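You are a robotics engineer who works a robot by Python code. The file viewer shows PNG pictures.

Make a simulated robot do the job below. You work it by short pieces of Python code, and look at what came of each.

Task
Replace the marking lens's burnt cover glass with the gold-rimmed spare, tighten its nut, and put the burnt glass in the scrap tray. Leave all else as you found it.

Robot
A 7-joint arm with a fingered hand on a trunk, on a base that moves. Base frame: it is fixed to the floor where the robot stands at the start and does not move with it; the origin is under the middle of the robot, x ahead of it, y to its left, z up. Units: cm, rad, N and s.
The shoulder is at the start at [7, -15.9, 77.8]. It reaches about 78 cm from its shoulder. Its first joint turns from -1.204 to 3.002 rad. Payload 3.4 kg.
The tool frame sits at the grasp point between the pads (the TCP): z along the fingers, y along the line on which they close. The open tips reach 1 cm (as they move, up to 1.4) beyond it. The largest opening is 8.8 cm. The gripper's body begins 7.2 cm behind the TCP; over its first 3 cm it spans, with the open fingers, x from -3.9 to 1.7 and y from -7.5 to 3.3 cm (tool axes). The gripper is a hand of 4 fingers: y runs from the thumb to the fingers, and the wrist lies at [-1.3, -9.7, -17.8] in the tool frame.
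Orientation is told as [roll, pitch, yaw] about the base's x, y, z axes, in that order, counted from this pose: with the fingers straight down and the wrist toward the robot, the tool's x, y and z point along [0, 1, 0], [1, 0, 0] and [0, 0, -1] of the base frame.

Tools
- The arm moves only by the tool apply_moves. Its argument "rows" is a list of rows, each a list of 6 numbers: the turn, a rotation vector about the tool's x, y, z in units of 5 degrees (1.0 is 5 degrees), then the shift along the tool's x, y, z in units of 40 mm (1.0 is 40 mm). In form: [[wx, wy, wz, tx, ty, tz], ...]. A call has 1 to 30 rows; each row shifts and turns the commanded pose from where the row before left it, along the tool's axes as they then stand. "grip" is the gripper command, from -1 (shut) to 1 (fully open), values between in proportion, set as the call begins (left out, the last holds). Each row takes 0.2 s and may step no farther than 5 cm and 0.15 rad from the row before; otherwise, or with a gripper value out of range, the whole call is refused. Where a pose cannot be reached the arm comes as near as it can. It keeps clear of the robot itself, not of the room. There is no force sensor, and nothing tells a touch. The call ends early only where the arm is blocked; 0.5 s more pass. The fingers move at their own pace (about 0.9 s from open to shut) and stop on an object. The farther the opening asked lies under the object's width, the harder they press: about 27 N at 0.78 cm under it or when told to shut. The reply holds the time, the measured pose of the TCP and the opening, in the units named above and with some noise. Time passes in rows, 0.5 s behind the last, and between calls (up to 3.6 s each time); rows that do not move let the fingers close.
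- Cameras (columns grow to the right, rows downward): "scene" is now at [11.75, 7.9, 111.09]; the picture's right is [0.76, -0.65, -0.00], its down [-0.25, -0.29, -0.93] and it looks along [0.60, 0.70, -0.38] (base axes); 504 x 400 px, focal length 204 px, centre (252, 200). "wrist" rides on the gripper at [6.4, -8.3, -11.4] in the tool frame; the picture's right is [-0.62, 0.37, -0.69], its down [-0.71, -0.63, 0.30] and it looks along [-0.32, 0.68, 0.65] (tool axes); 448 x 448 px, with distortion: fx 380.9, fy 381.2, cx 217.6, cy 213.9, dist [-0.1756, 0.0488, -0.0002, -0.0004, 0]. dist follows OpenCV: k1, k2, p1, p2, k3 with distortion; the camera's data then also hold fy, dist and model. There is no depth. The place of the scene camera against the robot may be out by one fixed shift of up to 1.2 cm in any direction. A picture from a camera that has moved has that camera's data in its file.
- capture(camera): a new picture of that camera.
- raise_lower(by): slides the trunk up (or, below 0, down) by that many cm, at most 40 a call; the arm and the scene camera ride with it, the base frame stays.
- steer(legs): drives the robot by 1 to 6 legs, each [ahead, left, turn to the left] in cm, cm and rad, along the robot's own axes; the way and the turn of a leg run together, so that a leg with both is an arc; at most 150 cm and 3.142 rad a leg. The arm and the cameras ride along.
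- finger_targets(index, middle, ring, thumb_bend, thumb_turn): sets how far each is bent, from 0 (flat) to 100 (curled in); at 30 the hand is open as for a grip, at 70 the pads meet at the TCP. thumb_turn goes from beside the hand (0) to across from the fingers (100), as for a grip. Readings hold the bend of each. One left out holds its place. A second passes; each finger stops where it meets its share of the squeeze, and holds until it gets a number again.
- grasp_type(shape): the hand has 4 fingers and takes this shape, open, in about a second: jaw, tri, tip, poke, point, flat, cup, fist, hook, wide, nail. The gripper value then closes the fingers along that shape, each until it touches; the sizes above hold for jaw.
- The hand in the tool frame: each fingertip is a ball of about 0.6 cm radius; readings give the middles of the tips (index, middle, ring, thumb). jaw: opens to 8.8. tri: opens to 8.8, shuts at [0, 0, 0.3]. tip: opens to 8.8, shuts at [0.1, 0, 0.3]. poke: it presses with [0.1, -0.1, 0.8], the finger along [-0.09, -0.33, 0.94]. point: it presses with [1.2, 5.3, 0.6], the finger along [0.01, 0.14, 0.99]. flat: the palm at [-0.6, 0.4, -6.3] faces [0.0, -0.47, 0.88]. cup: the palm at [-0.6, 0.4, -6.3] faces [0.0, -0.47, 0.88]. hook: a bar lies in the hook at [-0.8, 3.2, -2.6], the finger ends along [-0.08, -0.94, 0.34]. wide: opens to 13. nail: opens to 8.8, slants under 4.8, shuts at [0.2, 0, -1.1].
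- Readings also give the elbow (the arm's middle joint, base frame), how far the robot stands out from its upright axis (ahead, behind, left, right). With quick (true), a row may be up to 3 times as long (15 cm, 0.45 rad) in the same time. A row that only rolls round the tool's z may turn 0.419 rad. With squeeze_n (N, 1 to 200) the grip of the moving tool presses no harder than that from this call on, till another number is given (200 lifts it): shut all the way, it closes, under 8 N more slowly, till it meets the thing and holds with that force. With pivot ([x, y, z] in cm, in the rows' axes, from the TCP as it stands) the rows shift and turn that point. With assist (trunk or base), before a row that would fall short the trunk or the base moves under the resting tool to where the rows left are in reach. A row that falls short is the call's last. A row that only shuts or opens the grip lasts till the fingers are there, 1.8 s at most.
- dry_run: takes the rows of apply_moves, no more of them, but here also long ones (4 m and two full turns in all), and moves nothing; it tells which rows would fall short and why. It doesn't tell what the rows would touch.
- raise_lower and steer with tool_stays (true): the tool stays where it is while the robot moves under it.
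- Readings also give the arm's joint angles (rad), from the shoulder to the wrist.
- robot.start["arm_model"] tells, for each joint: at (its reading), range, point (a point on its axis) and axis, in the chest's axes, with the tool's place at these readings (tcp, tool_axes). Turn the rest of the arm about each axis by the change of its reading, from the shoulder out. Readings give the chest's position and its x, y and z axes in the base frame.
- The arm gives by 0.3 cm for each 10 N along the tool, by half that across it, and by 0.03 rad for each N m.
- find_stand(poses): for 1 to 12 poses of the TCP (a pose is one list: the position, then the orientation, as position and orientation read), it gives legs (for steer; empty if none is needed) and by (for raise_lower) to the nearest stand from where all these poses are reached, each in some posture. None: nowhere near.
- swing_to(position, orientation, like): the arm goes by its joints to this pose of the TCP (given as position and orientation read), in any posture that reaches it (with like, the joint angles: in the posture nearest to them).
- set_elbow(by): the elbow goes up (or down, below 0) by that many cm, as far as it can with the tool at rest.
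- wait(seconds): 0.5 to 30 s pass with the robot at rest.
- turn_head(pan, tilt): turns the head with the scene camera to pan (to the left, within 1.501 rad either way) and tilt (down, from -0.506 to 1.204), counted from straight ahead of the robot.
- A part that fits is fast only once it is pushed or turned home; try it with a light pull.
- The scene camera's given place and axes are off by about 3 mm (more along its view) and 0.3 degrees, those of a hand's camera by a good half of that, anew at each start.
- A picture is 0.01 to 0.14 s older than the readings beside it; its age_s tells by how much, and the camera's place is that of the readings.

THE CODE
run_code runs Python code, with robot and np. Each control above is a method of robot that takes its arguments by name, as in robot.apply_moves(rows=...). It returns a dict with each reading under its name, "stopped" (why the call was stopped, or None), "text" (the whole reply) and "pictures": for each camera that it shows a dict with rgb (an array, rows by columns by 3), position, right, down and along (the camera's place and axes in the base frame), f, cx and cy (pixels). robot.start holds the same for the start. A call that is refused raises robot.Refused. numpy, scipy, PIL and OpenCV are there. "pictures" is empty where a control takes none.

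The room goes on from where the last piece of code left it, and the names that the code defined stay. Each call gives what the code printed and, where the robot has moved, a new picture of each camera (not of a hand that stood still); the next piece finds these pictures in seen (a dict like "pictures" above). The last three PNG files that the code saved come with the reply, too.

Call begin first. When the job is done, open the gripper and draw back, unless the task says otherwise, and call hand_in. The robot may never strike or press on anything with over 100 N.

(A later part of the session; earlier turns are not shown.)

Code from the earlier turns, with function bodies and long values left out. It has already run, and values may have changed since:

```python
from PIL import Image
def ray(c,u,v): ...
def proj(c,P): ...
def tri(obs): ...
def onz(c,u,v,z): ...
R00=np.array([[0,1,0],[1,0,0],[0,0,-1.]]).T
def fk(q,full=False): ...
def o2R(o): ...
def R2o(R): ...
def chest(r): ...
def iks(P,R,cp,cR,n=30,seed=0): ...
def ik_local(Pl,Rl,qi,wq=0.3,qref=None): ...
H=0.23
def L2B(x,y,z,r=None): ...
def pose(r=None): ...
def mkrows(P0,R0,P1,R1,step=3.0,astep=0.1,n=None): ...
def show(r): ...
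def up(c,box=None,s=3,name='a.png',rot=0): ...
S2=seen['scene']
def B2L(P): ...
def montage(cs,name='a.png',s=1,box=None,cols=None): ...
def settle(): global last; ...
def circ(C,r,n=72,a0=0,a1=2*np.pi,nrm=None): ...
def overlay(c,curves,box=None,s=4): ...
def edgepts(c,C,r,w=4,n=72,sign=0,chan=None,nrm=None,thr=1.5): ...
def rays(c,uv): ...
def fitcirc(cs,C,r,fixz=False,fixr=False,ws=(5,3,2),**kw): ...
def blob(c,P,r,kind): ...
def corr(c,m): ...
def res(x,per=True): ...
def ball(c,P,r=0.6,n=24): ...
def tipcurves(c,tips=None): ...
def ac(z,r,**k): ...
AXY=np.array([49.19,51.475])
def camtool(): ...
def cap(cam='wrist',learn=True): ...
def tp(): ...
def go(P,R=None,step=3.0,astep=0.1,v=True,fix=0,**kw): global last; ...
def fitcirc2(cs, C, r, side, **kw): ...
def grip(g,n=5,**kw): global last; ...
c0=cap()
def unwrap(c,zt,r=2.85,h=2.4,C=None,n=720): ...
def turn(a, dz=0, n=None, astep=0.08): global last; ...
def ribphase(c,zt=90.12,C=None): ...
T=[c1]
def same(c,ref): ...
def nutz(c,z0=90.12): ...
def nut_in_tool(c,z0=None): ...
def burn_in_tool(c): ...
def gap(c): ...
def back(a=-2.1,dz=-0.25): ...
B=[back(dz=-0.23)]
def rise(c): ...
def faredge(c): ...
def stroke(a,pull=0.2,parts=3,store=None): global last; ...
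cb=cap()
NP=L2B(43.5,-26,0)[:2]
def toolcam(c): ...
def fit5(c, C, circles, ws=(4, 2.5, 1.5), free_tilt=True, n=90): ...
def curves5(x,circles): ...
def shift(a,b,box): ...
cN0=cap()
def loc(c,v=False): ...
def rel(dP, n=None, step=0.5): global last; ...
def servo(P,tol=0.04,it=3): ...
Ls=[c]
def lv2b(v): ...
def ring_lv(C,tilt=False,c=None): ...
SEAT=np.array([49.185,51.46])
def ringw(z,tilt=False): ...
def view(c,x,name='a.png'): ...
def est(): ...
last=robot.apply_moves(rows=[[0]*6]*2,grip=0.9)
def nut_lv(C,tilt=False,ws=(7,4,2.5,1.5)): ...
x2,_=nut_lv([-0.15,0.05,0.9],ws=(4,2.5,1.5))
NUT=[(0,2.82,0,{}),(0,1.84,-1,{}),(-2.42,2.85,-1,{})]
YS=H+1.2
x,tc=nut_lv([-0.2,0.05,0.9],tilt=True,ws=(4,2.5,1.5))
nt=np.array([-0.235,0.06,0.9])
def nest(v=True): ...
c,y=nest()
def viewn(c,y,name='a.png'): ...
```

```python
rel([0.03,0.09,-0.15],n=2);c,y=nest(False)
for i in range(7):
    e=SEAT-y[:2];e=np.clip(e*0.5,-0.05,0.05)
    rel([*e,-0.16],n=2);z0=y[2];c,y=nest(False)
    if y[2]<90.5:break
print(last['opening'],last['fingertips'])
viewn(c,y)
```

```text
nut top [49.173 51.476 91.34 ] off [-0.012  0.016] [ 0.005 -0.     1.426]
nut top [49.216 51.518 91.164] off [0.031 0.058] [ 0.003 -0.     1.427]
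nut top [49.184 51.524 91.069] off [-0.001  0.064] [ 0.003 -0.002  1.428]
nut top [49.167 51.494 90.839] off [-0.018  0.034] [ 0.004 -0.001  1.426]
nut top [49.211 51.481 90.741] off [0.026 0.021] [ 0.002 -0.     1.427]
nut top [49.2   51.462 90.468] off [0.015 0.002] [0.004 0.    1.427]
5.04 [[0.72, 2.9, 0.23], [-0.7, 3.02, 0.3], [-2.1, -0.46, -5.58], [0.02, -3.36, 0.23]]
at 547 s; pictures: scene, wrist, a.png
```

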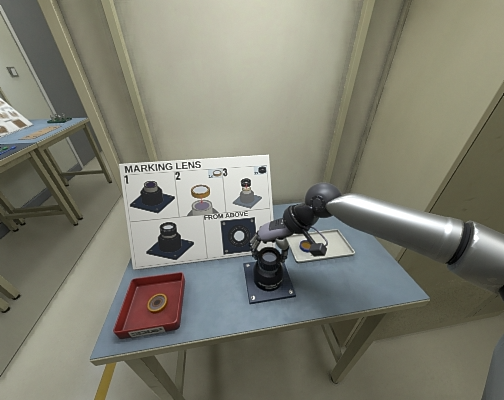

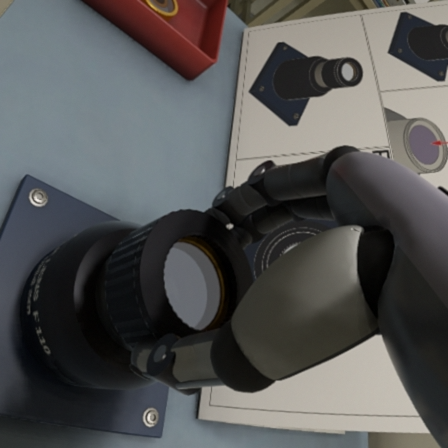

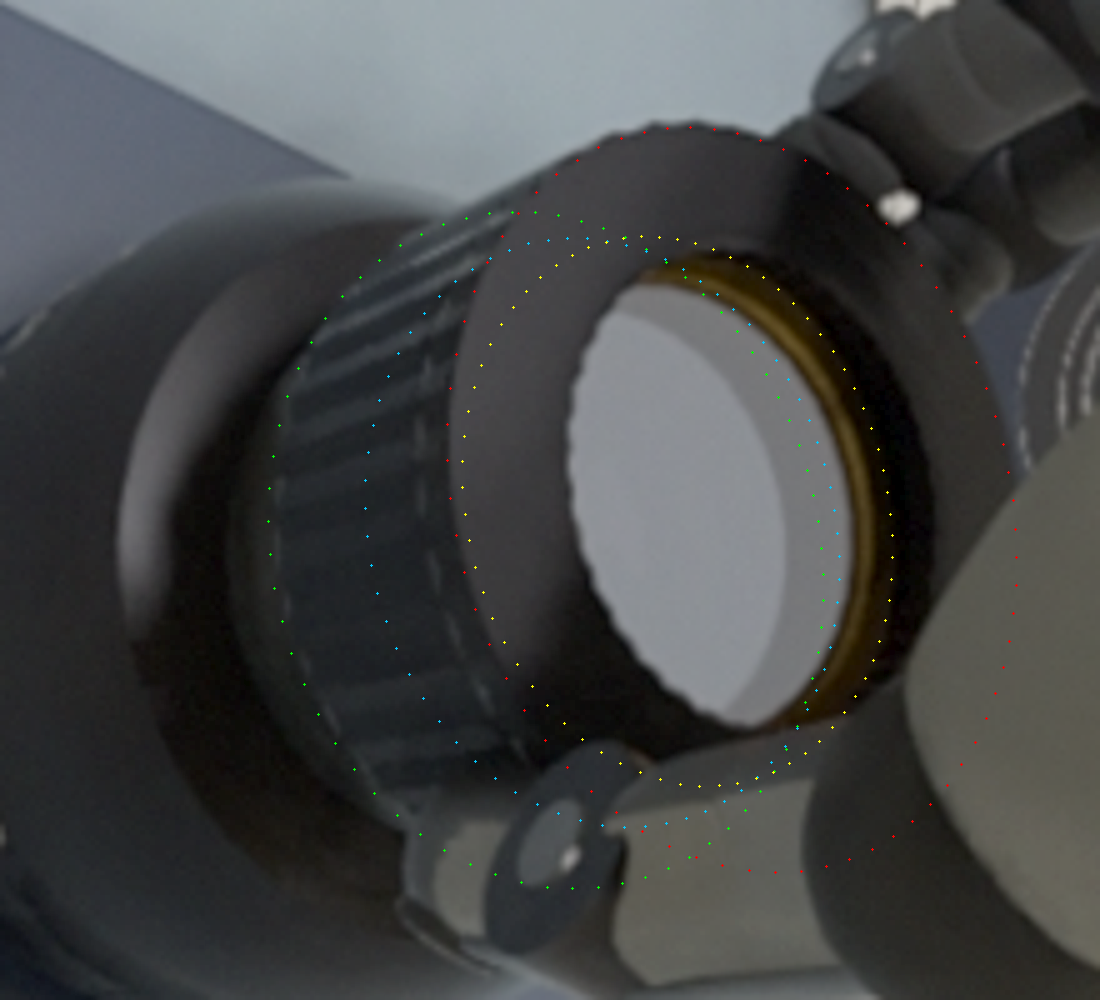

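```python
def turn(a,dz=0,n=None,astep=0.08,**kw):
    global last
    n=n or max(1,int(np.ceil(abs(a)/astep)))
    rows=[[0,0,float(-np.degrees(a/n)/5),0,0,float(-dz/n/4)]]*n
    for i in range(0,n,30):
        last=robot.apply_moves(rows=rows[i:i+30],**kw)
        if last['stopped']:print('STOPPED',last['stopped']);break
    settle()
def nutw(c):
    P,R=c['tcp'];return fit5(c,[*SEAT,P[2]+0.95],NUT,ws=(5,3,2,1.5))[0]
rel([0,0,-0.15],n=2);c,y=nest(False);K=[c];print(nutw(c),rise(c))
for i in range(3):
    turn(-0.7,dz=-0.015,astep=0.06,pivot=[0.05,-0.2,0]);c,y=nest(False);K.append(c);print(nutw(c),rise(c),last['opening'])
montage(K,s=3,box=(100,195,260,365))
```

```text
nut top [49.203 51.457 90.438] off [ 0.018 -0.003] [ 0.003 -0.     1.427]
[49.181 51.454 90.527  0.017  0.005] 56.04
nut top [49.207 51.386 90.441] off [ 0.022 -0.074] [0.003 0.002 0.731]
[49.187 51.434 90.52   0.013 -0.005] 56.5 4.84
nut top [49.193 51.395 90.415] off [ 0.008 -0.065] [0.005 0.001 0.027]
[49.188 51.468 90.467  0.011 -0.018] 57.13 4.84
nut top [49.262 51.408 90.33 ] off [ 0.077 -0.052] [ 0.     0.001 -0.672]
[49.245 51.493 90.38  -0.006 -0.018] 57.34 4.73
at 558 s; pictures: scene, wrist, a.png
```

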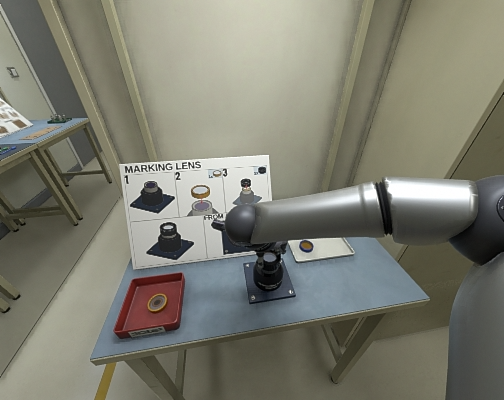

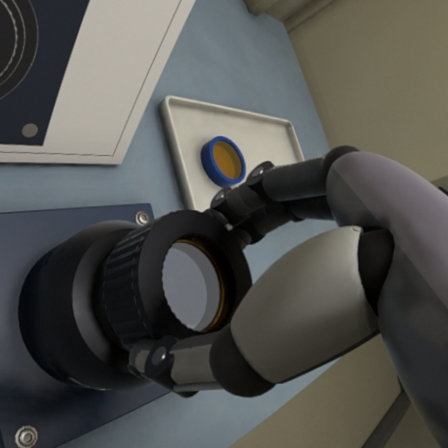

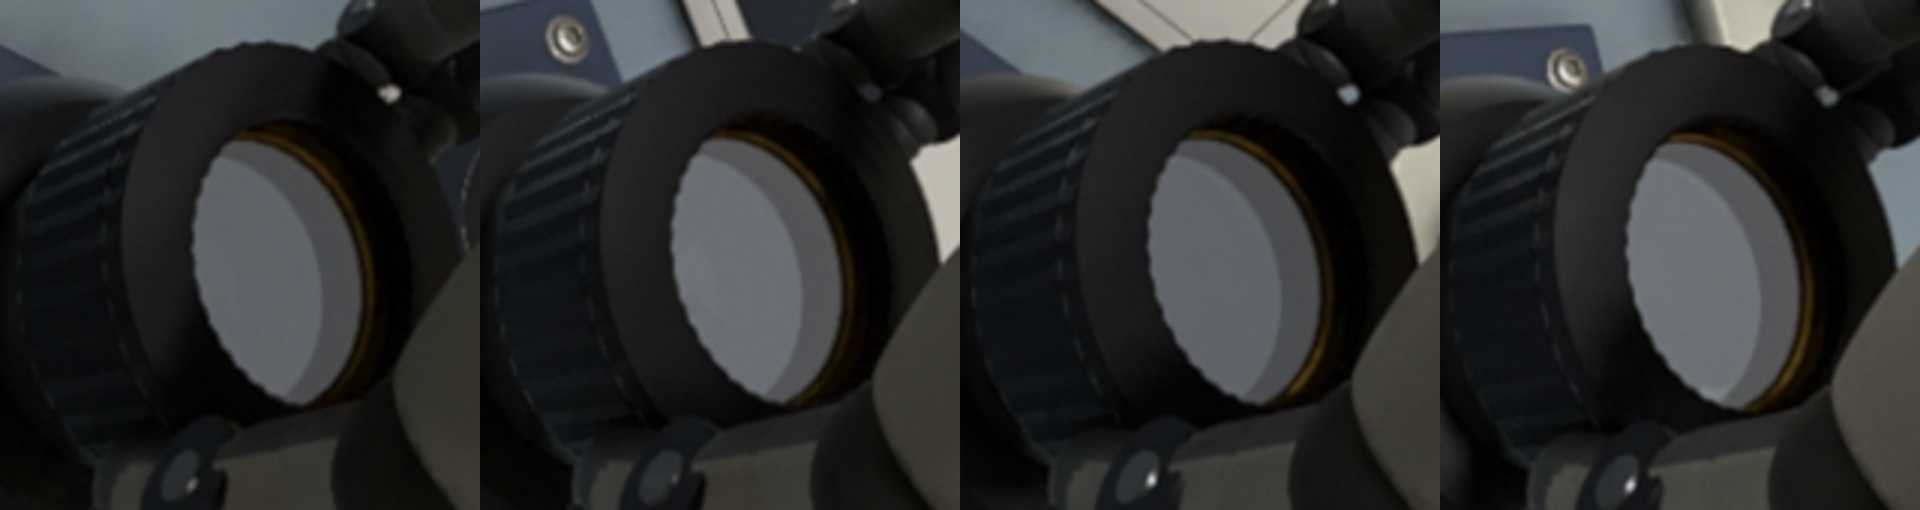

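```python
c=cap();print(rise(c),faredge(c))
rel([0,0,0.45],n=3);c,y=nest(False);print(nutw(c),rise(c),faredge(c))
rel([0,0,-0.3],n=2)
grip(0.9,n=5)
c=loc(cap());print(nutw(c),rise(c),nut_lv([0,0,0.9],tilt=True)[0])
up(c,(100,195,260,365),4)
```

```text
57.35 217.0
nut top [49.185 51.368 90.576] off [-0.    -0.092] [-0.002  0.004 -0.672]
[49.164 51.526 90.545 -0.004 -0.015] 57.81 214.3125
grip 7.98 [32.0, 32.0, 95.0, 35.0, 98.0] [[0.83, 4.75, 0.37], [-0.7, 4.78, 0.35], [-2.17, -0.51, -4.6], [-0.05, -4.91, 0.23]] at [49.269 51.171 89.753] [-0.     0.006 -0.674]
[49.166 51.528 90.547 -0.004 -0.01 ] 60.17 (array([-0.292,  0.153,  0.778,  0.003, -0.016]), 0.009, 120)
at 567 s; pictures: scene, wrist, a.png
```

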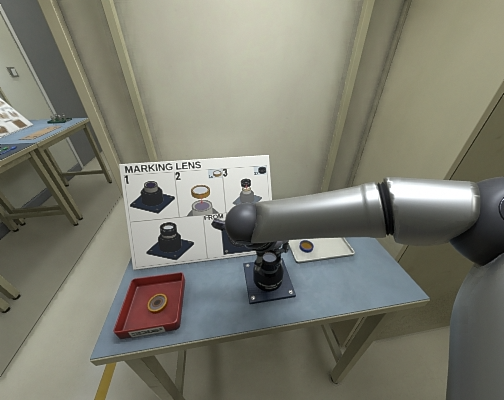

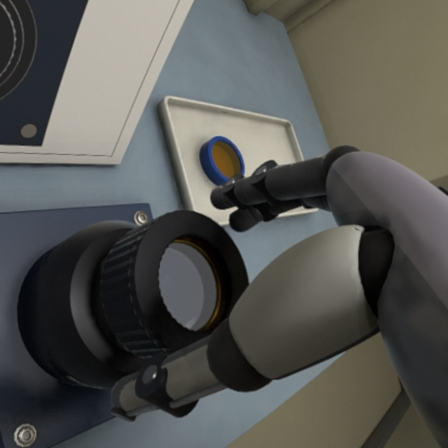

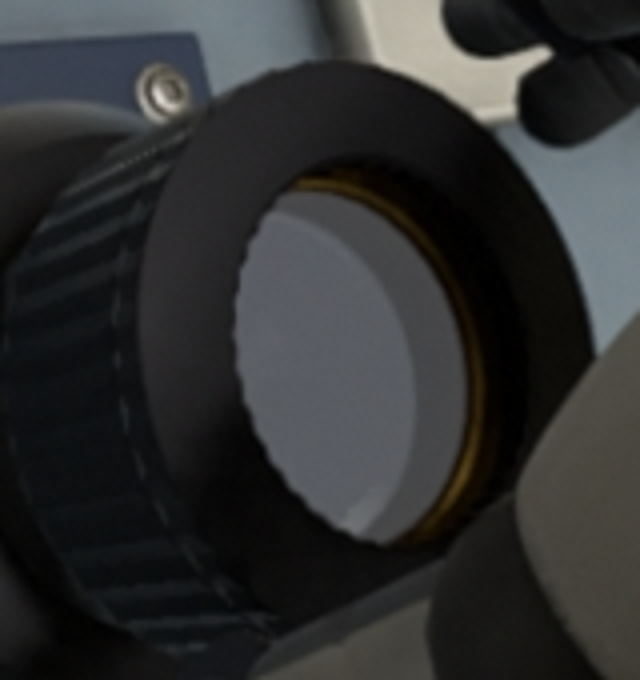

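```python
aimT=np.array([0.0,0.04,0.85])
x,_=nut_lv([-0.29,0.15,0.78],tilt=True);rel(lv2b(x[0][:3]-aimT),n=2)
x,_=nut_lv(aimT,tilt=True);print(x)
NC=1;OP=[]
def cw(a=2.1,parts=1,sq=15):
    global last,NC
    turn(a,astep=0.14)
    x,_=nut_lv(aimT,tilt=True,ws=(5,3,2,1.5));e=x[0][:3]-aimT
    if 0.09<np.linalg.norm(e)<0.5 and x[1]<0.02: rel(lv2b(e*0.7),n=2)
    last=robot.apply_moves(rows=[[0]*6]*8,grip=-1,squeeze_n=sq);settle()
    Ts=[cap()];op=last['opening']
    for i in range(parts):
        turn(-a/parts,dz=-0.033*a/2.1/parts,astep=0.07);Ts.append(cap())
    yaw=R2o(Ts[-1]['tcp'][1])[2]
    last=robot.apply_moves(rows=[[0]*6]*5,grip=0.9);settle()
    c=loc(cap());OP.append(c);NC+=1
    print(NC,'pre',x[0][:3],'op',op,'yaw',round(yaw,3),round(R2o(c['tcp'][1])[2],3),'nut',nutw(c),'rise',rise(c),last['bend'])
    return Ts
for k in range(3):Ts=cw()
montage(Ts+[OP[-1]],s=2,box=(100,195,260,365))
```

```text
(array([-0.032, -0.042,  0.901,  0.003, -0.015]), 0.01, 123)
2 pre [-0.092 -0.013  0.883] op 4.93 yaw -0.668 -0.668 nut [49.231 51.484 90.356 -0.006 -0.012] rise 56.73 [32.0, 32.0, 95.0, 34.0, 97.0]
3 pre [-0.035 -0.116  0.872] op 4.78 yaw -0.67 -0.669 nut [49.3   51.454 90.234 -0.004 -0.013] rise 57.4 [32.0, 32.0, 95.0, 35.0, 98.0]
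4 pre [-0.017  0.058  0.791] op 4.77 yaw -0.675 -0.673 nut [49.178 51.499 90.374 -0.006 -0.017] rise 57.7 [33.0, 32.0, 95.0, 34.0, 98.0]
at 622 s; pictures: scene, wrist, a.png
```

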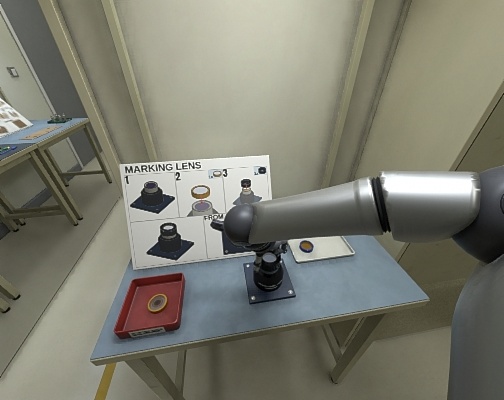

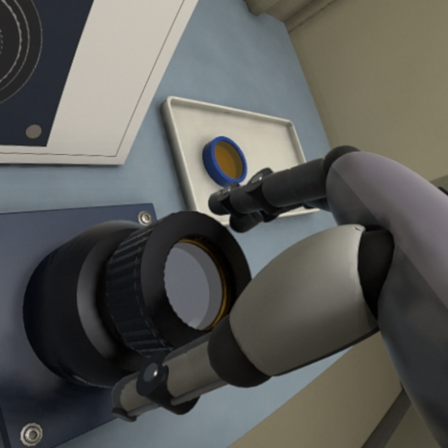

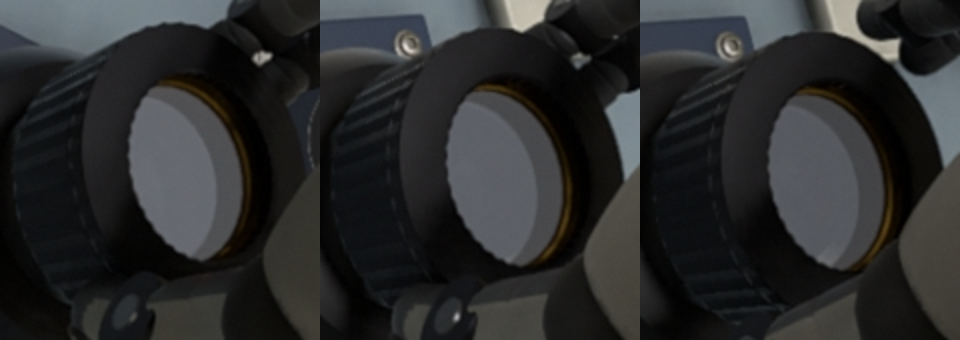

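```python
for k in range(4):Ts=cw()
montage(Ts+[OP[-1]],s=2,box=(100,195,260,365))
```

```text
5 pre [-0.038  0.077  0.786] op 5.05 yaw -0.669 -0.668 nut [49.233 51.484 90.296 -0.005 -0.011] rise 58.72 [32.0, 32.0, 95.0, 34.0, 98.0]
6 pre [-0.035  0.066  0.715] op 4.79 yaw -0.674 -0.671 nut [49.176 51.5   90.363 -0.003 -0.012] rise 59.01 [33.0, 32.0, 95.0, 11.0, 98.0]
7 pre [0.017 0.037 0.78 ] op 6.09 yaw -0.673 -0.673 nut [49.234 51.49  90.185 -0.005 -0.017] rise 60.0 [32.0, 32.0, 95.0, 32.0, 97.0]
8 pre [ 0.081 -0.001  0.696] op 6.03 yaw -0.675 -0.673 nut [49.156 51.505 90.305 -0.004 -0.01 ] rise 60.23 [32.0, 32.0, 95.0, 31.0, 98.0]
at 693 s; pictures: scene, wrist, a.png
```

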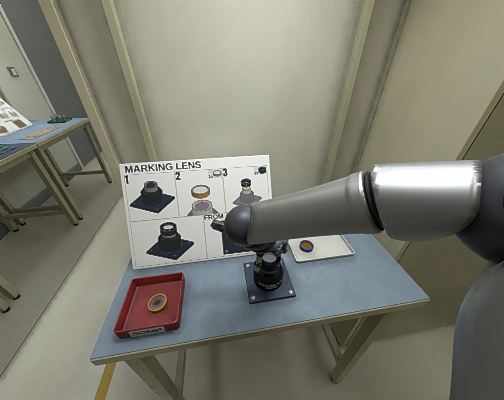

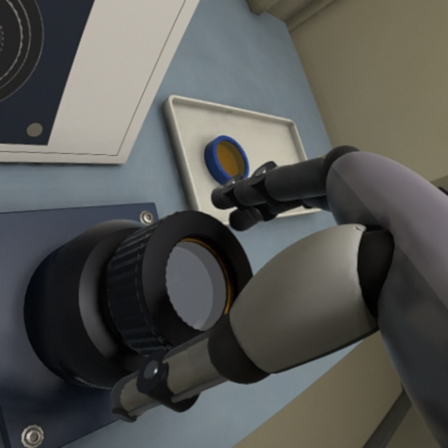

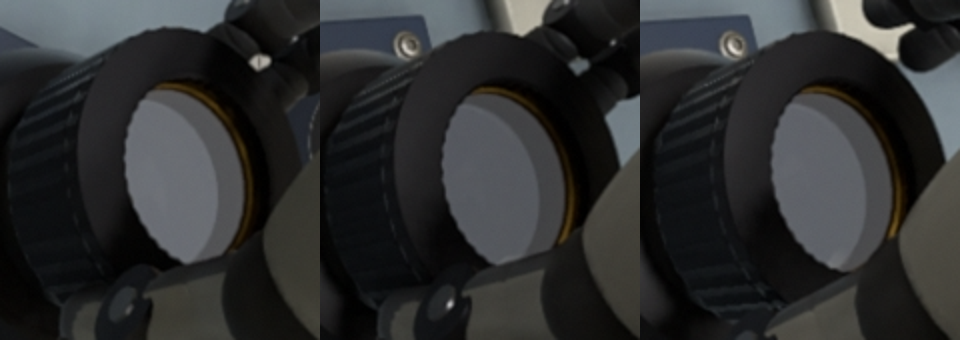

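```python
def ribs(c):
    tc=toolcam(c);x=fit5(tc,[-0.05,0.04,0.85],NUT,ws=(6,4,2.5,1.5))[0]
    a,m=ribphase(tc,zt=x[2],C=x[:2]);return round(float(a),3),round(float(m),2)
print([ribs(c) for c in T[:8]])
print([ribs(c) for c in Ts])
for k in range(3):
    Ts=cw(parts=3);print([ribs(c) for c in Ts+[OP[-1]]])
montage(Ts+[OP[-1]],s=2,box=(100,195,260,365))
```

```text
[(0.014, 0.12), (-0.029, 0.11), (0.074, 0.12), (-0.021, 0.12), (0.01, 0.11), (0.03, 0.11), (0.015, 0.11), (0.009, 0.11)]
[(-0.057, 0.12), (-0.055, 0.12)]
9 pre [-0.022  0.034  0.87 ] op 5.01 yaw -0.667 -0.665 nut [49.165 51.497 90.263 -0.006 -0.016] rise 60.37 [33.0, 32.0, 95.0, 35.0, 98.0]
[(0.038, 0.11), (0.053, 0.11), (0.044, 0.11), (0.049, 0.12), (0.046, 0.12)]
10 pre [-0.103  0.115  0.764] op 4.82 yaw -0.672 -0.672 nut [49.219 51.473 90.135 -0.005 -0.016] rise 60.98 [33.0, 32.0, 95.0, 35.0, 97.0]
[(-0.001, 0.12), (0.01, 0.13), (0.006, 0.11), (-0.002, 0.12), (-0.003, 0.12)]
11 pre [ 0.063 -0.017  0.772] op 5.67 yaw -0.67 -0.672 nut [49.222 51.469 90.092 -0.005 -0.011] rise 61.2 [32.0, 32.0, 95.0, 36.0, 98.0]
[(-0.06, 0.12), (-0.06, 0.12), (-0.078, 0.11), (-0.044, 0.11), (-0.043, 0.12)]
at 758 s; pictures: scene, wrist, a.png
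```

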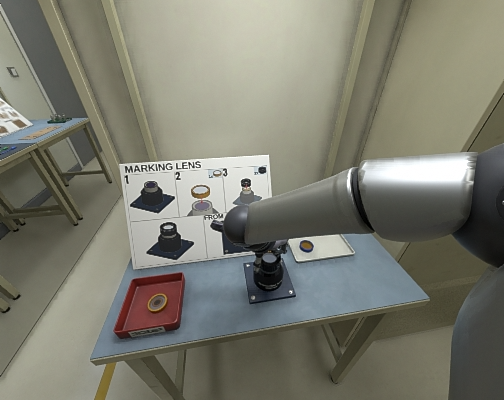

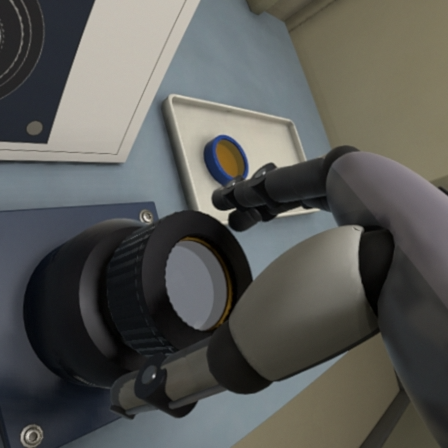

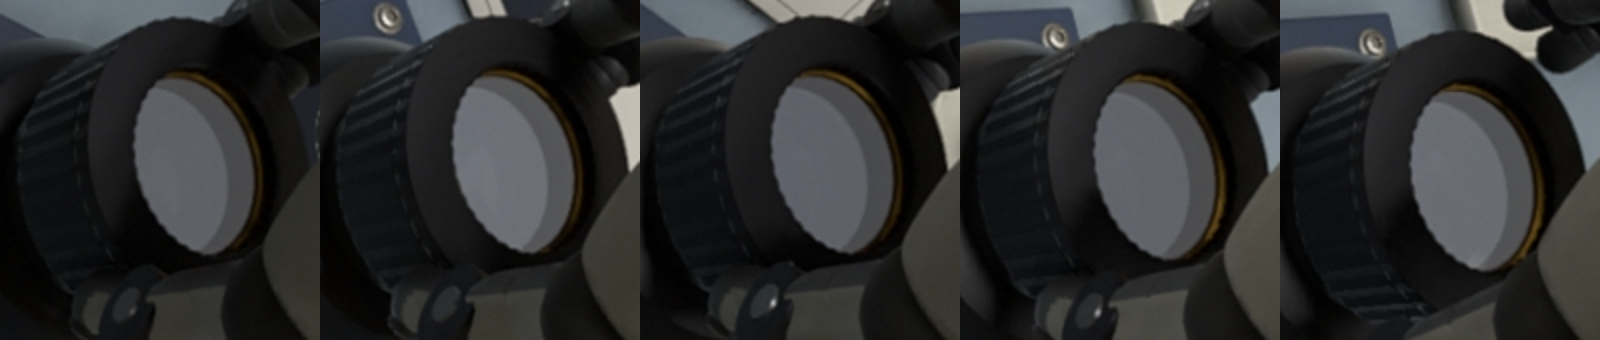

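```python
print(last['joint angles'],last['elbow'])
turn(2.1,astep=0.14)
last=robot.grasp_type(shape='tri');settle()
x,_=nut_lv(aimT,tilt=True,ws=(5,3,2,1.5));print(x);e=x[0][:3]-aimT
if np.linalg.norm(e)>0.08: rel(lv2b(e*0.8),n=2)
grip(-1,n=8,squeeze_n=200)
PER=2*np.pi/40
def tighten(total,step=0.06,maxlag=0.25):
    global lag,ph,turned,TT
    while turned<total-1e-6:
        turn(-step,dz=-0.001,n=1);turned+=step
        c=cap();TT.append(c);p2=ribs(c)[0];d=(p2-ph+PER/2)%PER-PER/2;ph=p2;lag+=d
        print(round(turned,2),'lag',round(lag,3),'yaw',round(R2o(c['tcp'][1])[2],3),last['opening'],last['fingertips'][0][0],last['fingertips'][3][0])
        if abs(lag)>maxlag:break
c=cap();TT=[c];ph=ribs(c)[0];lag=0;turned=0
tighten(2.1,maxlag=0.2)
montage([TT[0],TT[-2],TT[-1]],s=3,box=(100,195,260,385))
```

```text
[2.632, 0.225, 0.592, 1.955, -1.274, -1.161, 2.084] [27.23, 35.8, 122.4]
(array([-0.004, -0.004,  0.833,  0.004, -0.011]), 0.012, 128)
grip 4.91 [43.0, 46.0, 100.0, 55.0, 100.0] [[0.63, 3.45, 0.68], [-0.81, 3.31, 0.26], [-2.11, -0.45, -5.52], [0.0, -2.95, 0.31]] at [49.321 51.34  89.197] [-0.001 -0.001  1.428]
0.06 lag 0.002 yaw 1.369 4.86 0.63 0.0
0.12 lag 0.009 yaw 1.313 4.89 0.74 -0.04
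0.18 lag 0.057 yaw 1.251 4.79 0.74 -0.25
0.24 lag 0.033 yaw 1.192 4.79 0.74 0.03
0.3 lag -0.005 yaw 1.136 4.79 0.75 0.04
0.36 lag 0.005 yaw 1.071 4.79 0.75 0.04
0.42 lag 0.033 yaw 1.011 4.76 0.7 0.05
0.48 lag 0.025 yaw 0.953 4.81 0.7 0.05
0.54 lag 0.024 yaw 0.891 4.81 0.7 0.05
0.6 lag 0.019 yaw 0.83 4.81 0.7 0.05
0.66 lag 0.02 yaw 0.771 4.81 0.7 0.05
0.72 lag 0.022 yaw 0.713 4.81 0.69 0.05
0.78 lag 0.001 yaw 0.645 4.81 0.69 0.04
0.84 lag 0.007 yaw 0.585 4.81 0.69 -0.04
0.9 lag 0.021 yaw 0.531 4.81 0.69 0.08
0.96 lag 0.025 yaw 0.47 4.81 0.69 0.08
1.02 lag 0.03 yaw 0.406 4.81 0.69 0.08
1.08 lag 0.015 yaw 0.353 4.77 0.69 0.08
1.14 lag 0.013 yaw 0.287 4.77 0.69 0.08
1.2 lag 0.018 yaw 0.228 4.77 0.69 0.03
1.26 lag 0.035 yaw 0.167 4.79 0.69 -0.03
1.32 lag 0.012 yaw 0.105 4.79 0.69 0.11
1.38 lag 0.024 yaw 0.053 4.76 0.69 0.06
1.44 lag 0.032 yaw -0.007 4.76 0.69 -0.15
1.5 lag -0.012 yaw -0.073 4.81 0.59 0.1
1.56 lag 0.031 yaw -0.131 4.77 0.72 -0.11
1.62 lag 0.023 yaw -0.189 4.77 0.72 0.05
1.68 lag 0.031 yaw -0.251 4.83 0.72 0.05
1.74 lag 0.037 yaw -0.306 4.83 0.72 -0.03
1.8 lag 0.04 yaw -0.368 4.83 0.72 -0.02
1.86 lag 0.047 yaw -0.422 4.8 0.72 -0.06
1.92 lag 0.035 yaw -0.482 4.8 0.63 0.0
1.98 lag 0.046 yaw -0.539 4.8 0.73 -0.12
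2.04 lag 0.057 yaw -0.595 4.8 0.61 -0.01
2.1 lag 0.046 yaw -0.66 4.8 0.61 -0.01
at 808 s; pictures: scene, wrist, a.png
```

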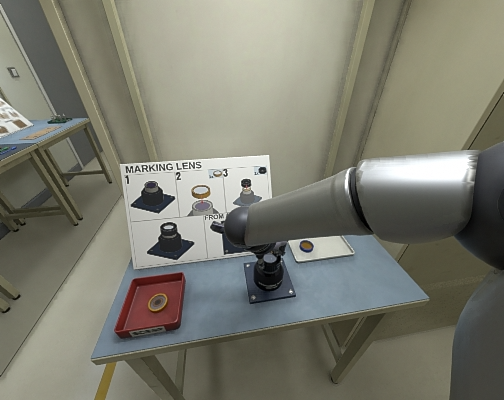

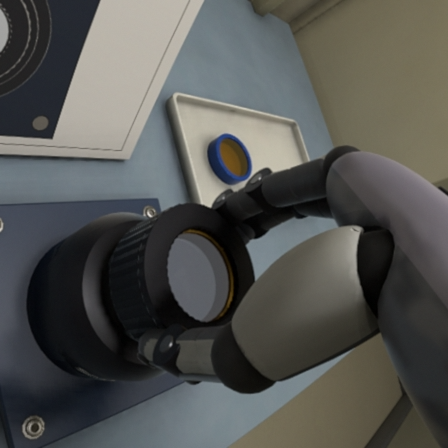

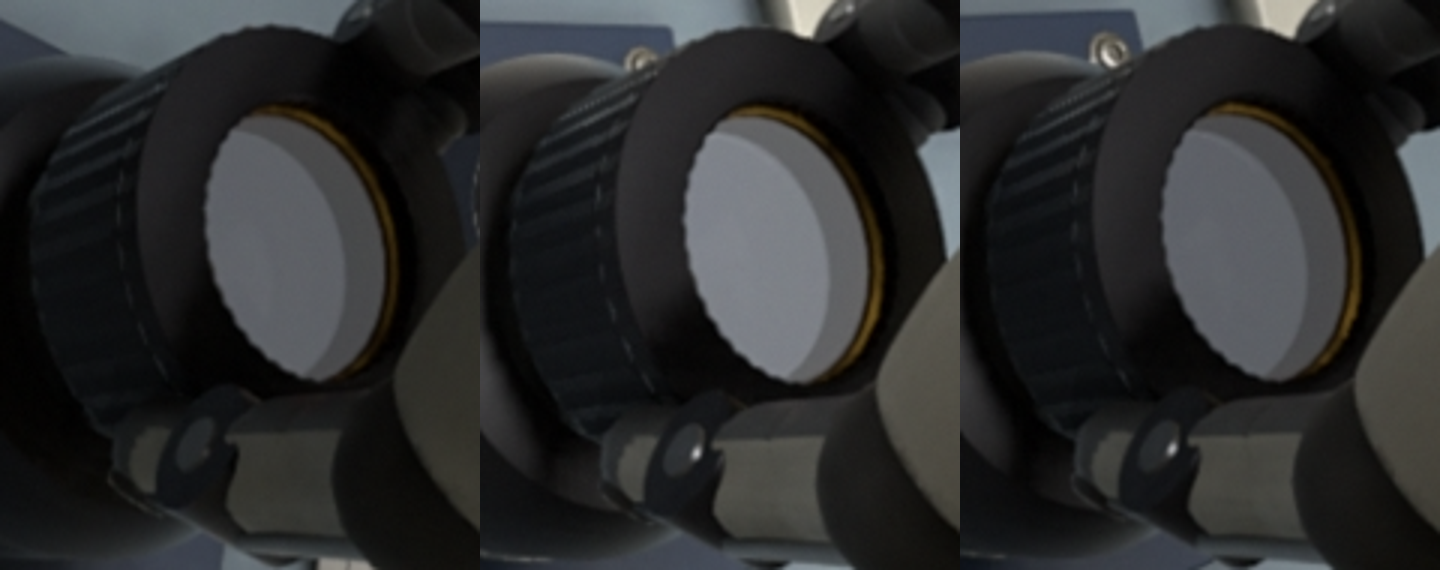

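```python
tighten(2.1+0.48,maxlag=0.25)
print(last['joint angles'])
montage([TT[-5],TT[-3],TT[-1]],s=3,box=(100,195,260,385))
```

```text
2.16 lag 0.048 yaw -0.715 4.8 0.61 -0.01
2.22 lag 0.109 yaw -0.774 4.76 0.61 -0.24
2.28 lag 0.161 yaw -0.83 4.72 0.79 -0.26
2.34 lag 0.213 yaw -0.887 4.69 0.49 -0.25
2.4 lag 0.161 yaw -0.954 4.55 0.36 -0.05
2.46 lag 0.139 yaw -1.016 4.53 0.43 -0.28
2.52 lag 0.11 yaw -1.074 4.46 0.43 -0.41
2.58 lag 0.171 yaw -1.156 4.48 0.65 -0.82
[2.564, 0.07, 0.553, 1.754, -0.988, -1.358, 2.321]
at 817 s; pictures: scene, wrist, a.png
```

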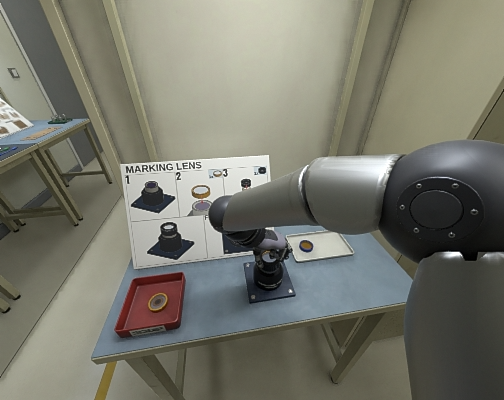

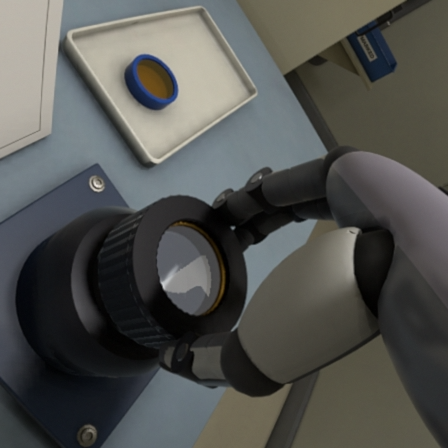

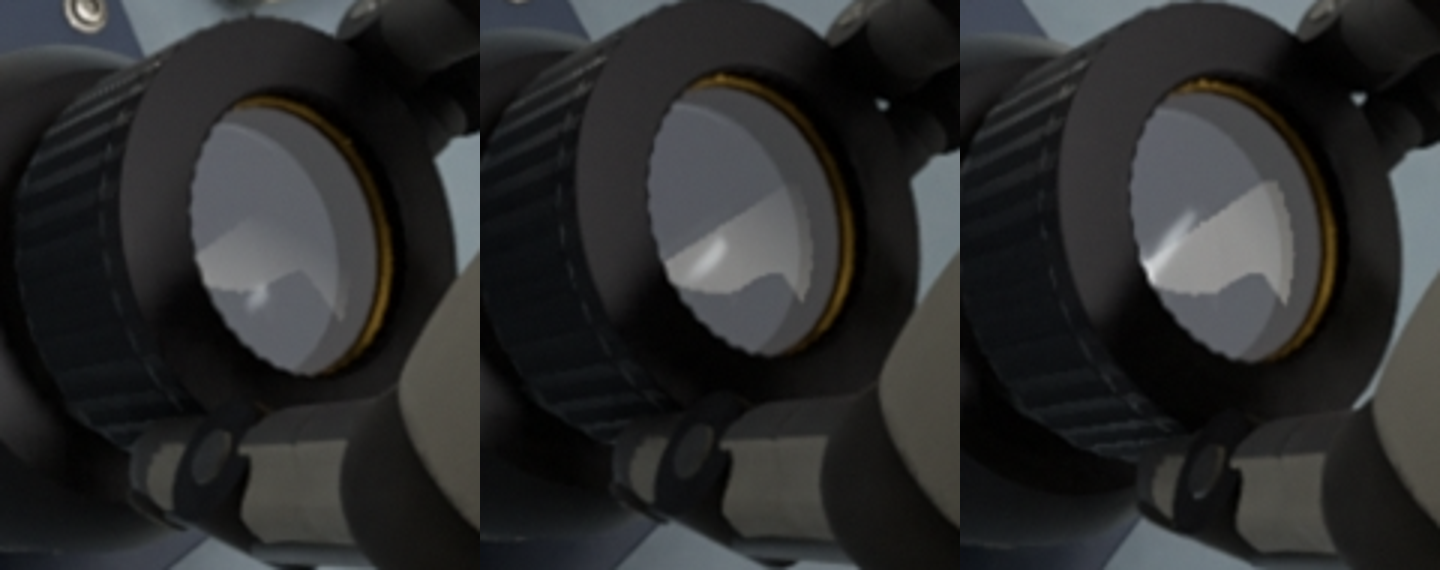

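```python
grip(0.9,n=5)
c=loc(cap(),True);print(nutw(c),nut_lv(aimT,tilt=True)[0])
turn(0.48,astep=0.12)
c=loc(cap(),True);cT=c;print(nutw(c),rise(c),rise(c0),nutw(loc(c0)),R2o(c['tcp'][1]),ribs(c))
montage([c0,c],s=5,box=(100,195,260,365))
```

```text
grip 7.97 [34.0, 32.0, 95.0, 36.0, 97.0] [[0.68, 4.36, 0.43], [-0.72, 4.8, 0.28], [-2.12, -0.6, -4.61], [0.01, -4.79, 0.2]] at [49.435 51.469 89.25 ] [-0.001  0.002 -1.154]
['sBR'] [ 0.101  0.028  0.021 -0.     0.001 -0.   ] 0.05605723160499565
[49.196 51.449 90.08  -0.013 -0.01 ] (array([-0.119, -0.132,  0.781,  0.005, -0.018]), 0.008, 124)
['d1'] [-0.007 -0.096 -0.019  0.    -0.     0.   ] 0.04723887387376635
[49.234 51.478 90.034 -0.004 -0.013] 62.2 61.75 [49.23  51.483 90.074 -0.006 -0.018] [-0.003  0.004 -0.676] (0.045, 0.1)
at 822 s; pictures: scene, wrist, a.png
```

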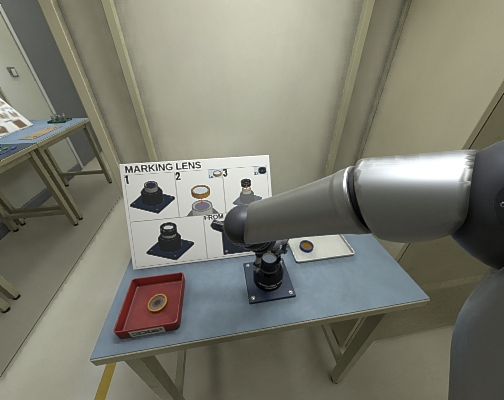

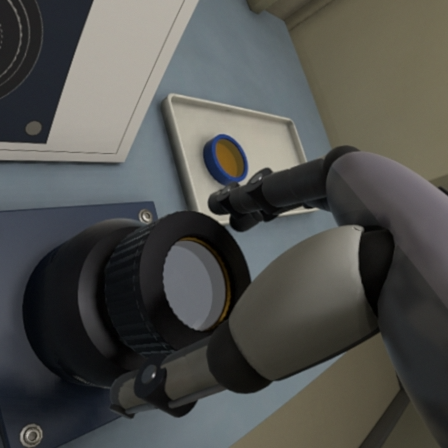

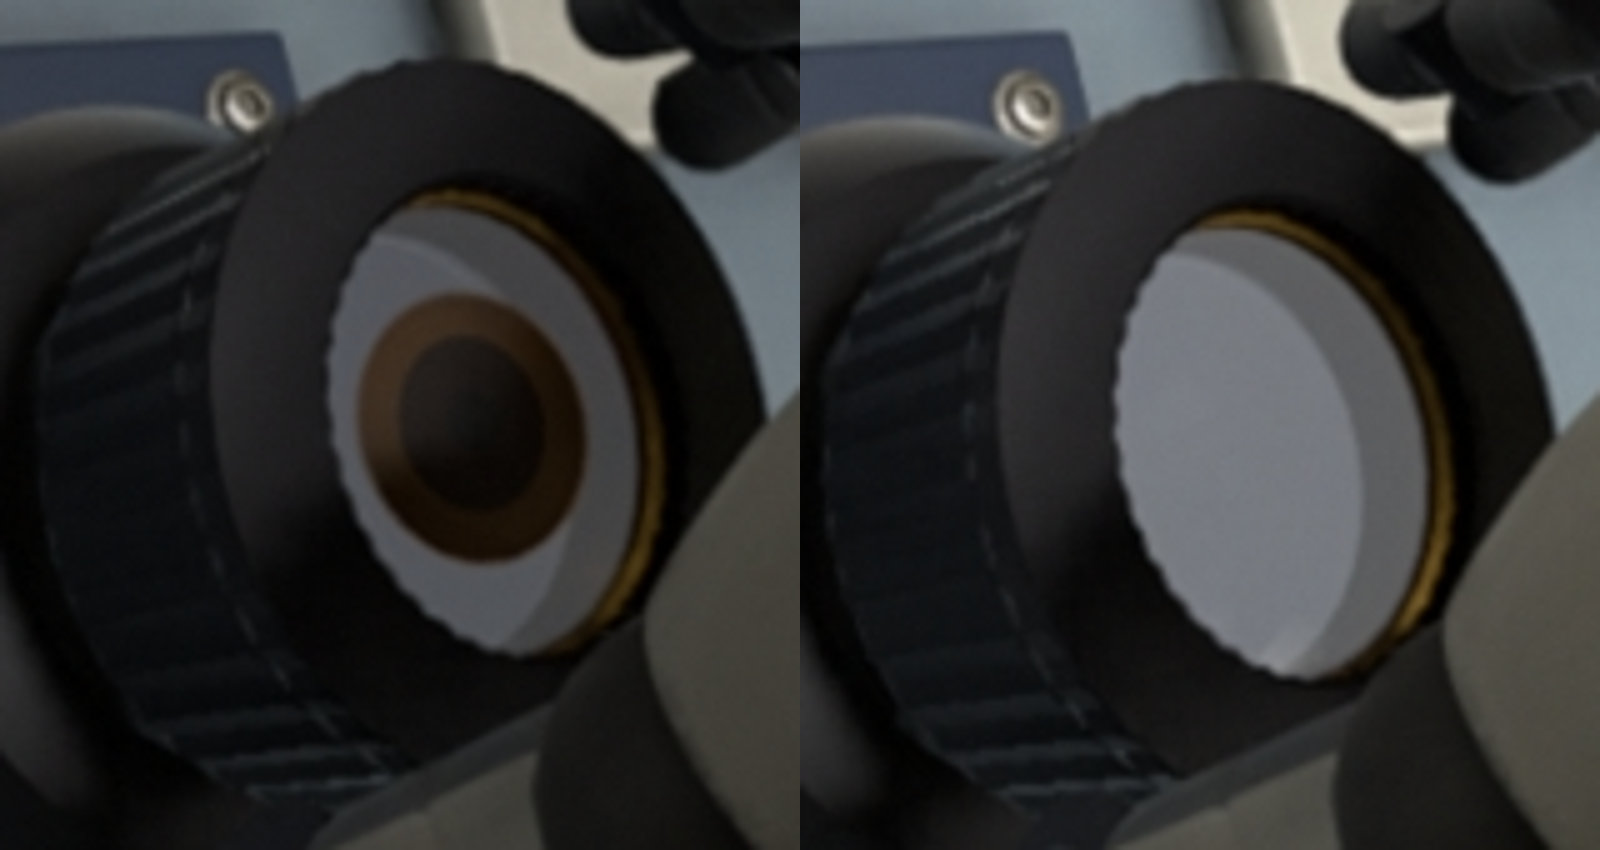

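```python
def ribw(c,g=None):
    c=loc(c);x=fit5(c,[*SEAT,90.07],NUT,ws=(5,3,2,1.5))[0]
    a,m=ribphase(c,zt=x[2],C=x[:2]);return round(float(a),3)
print('last steps, world rib phase',[ribw(c) for c in TT[-14:]],'released',ribw(cT),'start',ribw(c0))
turn(0.9,astep=0.12)
last=robot.grasp_type(shape='tri');settle()
x,_=nut_lv(aimT,tilt=True,ws=(5,3,2,1.5));print(x);e=x[0][:3]-np.array([-0.05,0.04,0.75])
rel(lv2b(e),n=2);print(nut_lv(aimT,tilt=True,ws=(5,3,2,1.5))[0])
c=cap();print('before',ribw(c))
grip(-1,n=8,squeeze_n=200);c=cap();print('gripped',ribw(c))
for i in range(5):
    turn(-0.05,n=1);c=cap();print(ribw(c),round(R2o(c['tcp'][1])[2],3),last['fingertips'])
grip(0.9,n=5);c=cap();print('after',ribw(c))
```

```text
last steps, world rib phase [0.026, -0.02, 0.065, 0.018, -0.024, 0.055, 0.002, 0.002, 0.001, -0.003, 0.001, -0.003, -0.001, -0.0] released 0.0 start -0.026
(array([-0.129,  0.156,  0.813,  0.001, -0.01 ]), 0.009, 123)
(array([-0.034,  0.019,  0.718, -0.001, -0.011]), 0.01, 130)
before -0.001
grip 4.87 [44.0, 47.0, 100.0, 55.0, 99.0] [[0.73, 3.26, 0.45], [-0.72, 3.22, 0.24], [-2.04, -0.49, -5.48], [0.14, -2.97, 0.32]] at [49.013 51.354 89.313] [-0.001  0.005  0.23 ]
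gripped 0.003
0.004 0.185 [[0.73, 3.26, 0.45], [-0.72, 3.22, 0.24], [-2.04, -0.49, -5.48], [-0.09, -3.04, 0.16]]
0.003 0.14 [[0.69, 3.23, 0.54], [-0.7, 3.21, 0.32], [-2.21, -0.34, -5.5], [-0.24, -3.02, 0.14]]
0.001 0.098 [[0.88, 3.22, 0.56], [-0.7, 3.21, 0.32], [-2.21, -0.34, -5.5], [-0.25, -2.98, 0.18]]
0.001 0.046 [[0.88, 3.22, 0.56], [-0.7, 3.21, 0.32], [-2.21, -0.34, -5.5], [-0.15, -3.05, 0.23]]
0.002 -0.0 [[0.77, 3.26, 0.52], [-0.7, 3.21, 0.32], [-2.21, -0.34, -5.5], [0.08, -3.07, 0.34]]
grip 8.44 [31.0, 32.0, 95.0, 10.0, 98.0] [[0.79, 4.75, 0.3], [-0.72, 4.84, 0.43], [-2.09, -0.57, -4.63], [0.0, -4.82, 0.08]] at [49.133 51.563 89.398] [ 0.004  0.003 -0.023]
after 0.001
at 839 s; pictures: scene, wrist
```

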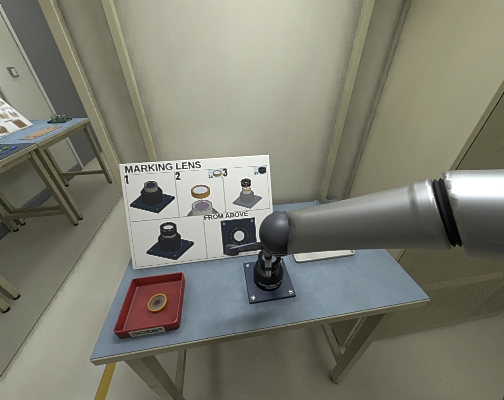

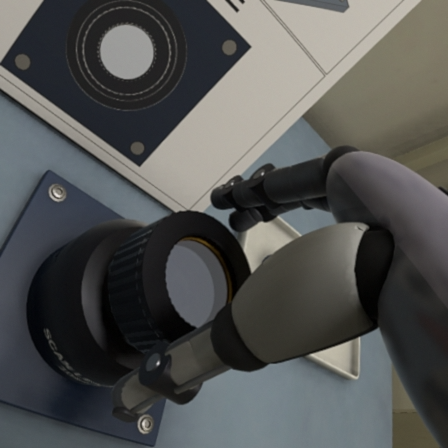

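```python
rel([0,0,8],n=8)
cF=cap()
go([*AXY,104],[0,0,H])
last=robot.grasp_type(shape='jaw')
go(L2B(40,-24,112),[0,0,H])
SF=cap('scene')
montage([S2,SF],s=4,box=(90,140,440,370),cols=1,name='b.png')
up(cF,(0,180,260,448),3)
print(last['opening'])
```

```text
at [ 49.151  51.585 103.928] [-0.001  0.004  0.23 ] err [-0.039  0.11  -0.072] open 8.44 q [2.738, 0.703, 0.895, 1.881, -1.267, -1.171, 0.977]
at [ 44.924  36.376 112.129] [-0.003 -0.007  0.23 ] err [-0.024  0.015  0.129] open 8.1 q [2.756, 1.159, 1.246, 1.831, -1.328, -1.681, 0.646]
8.1
at 848 s; pictures: scene, wrist, b.png, a.png
```

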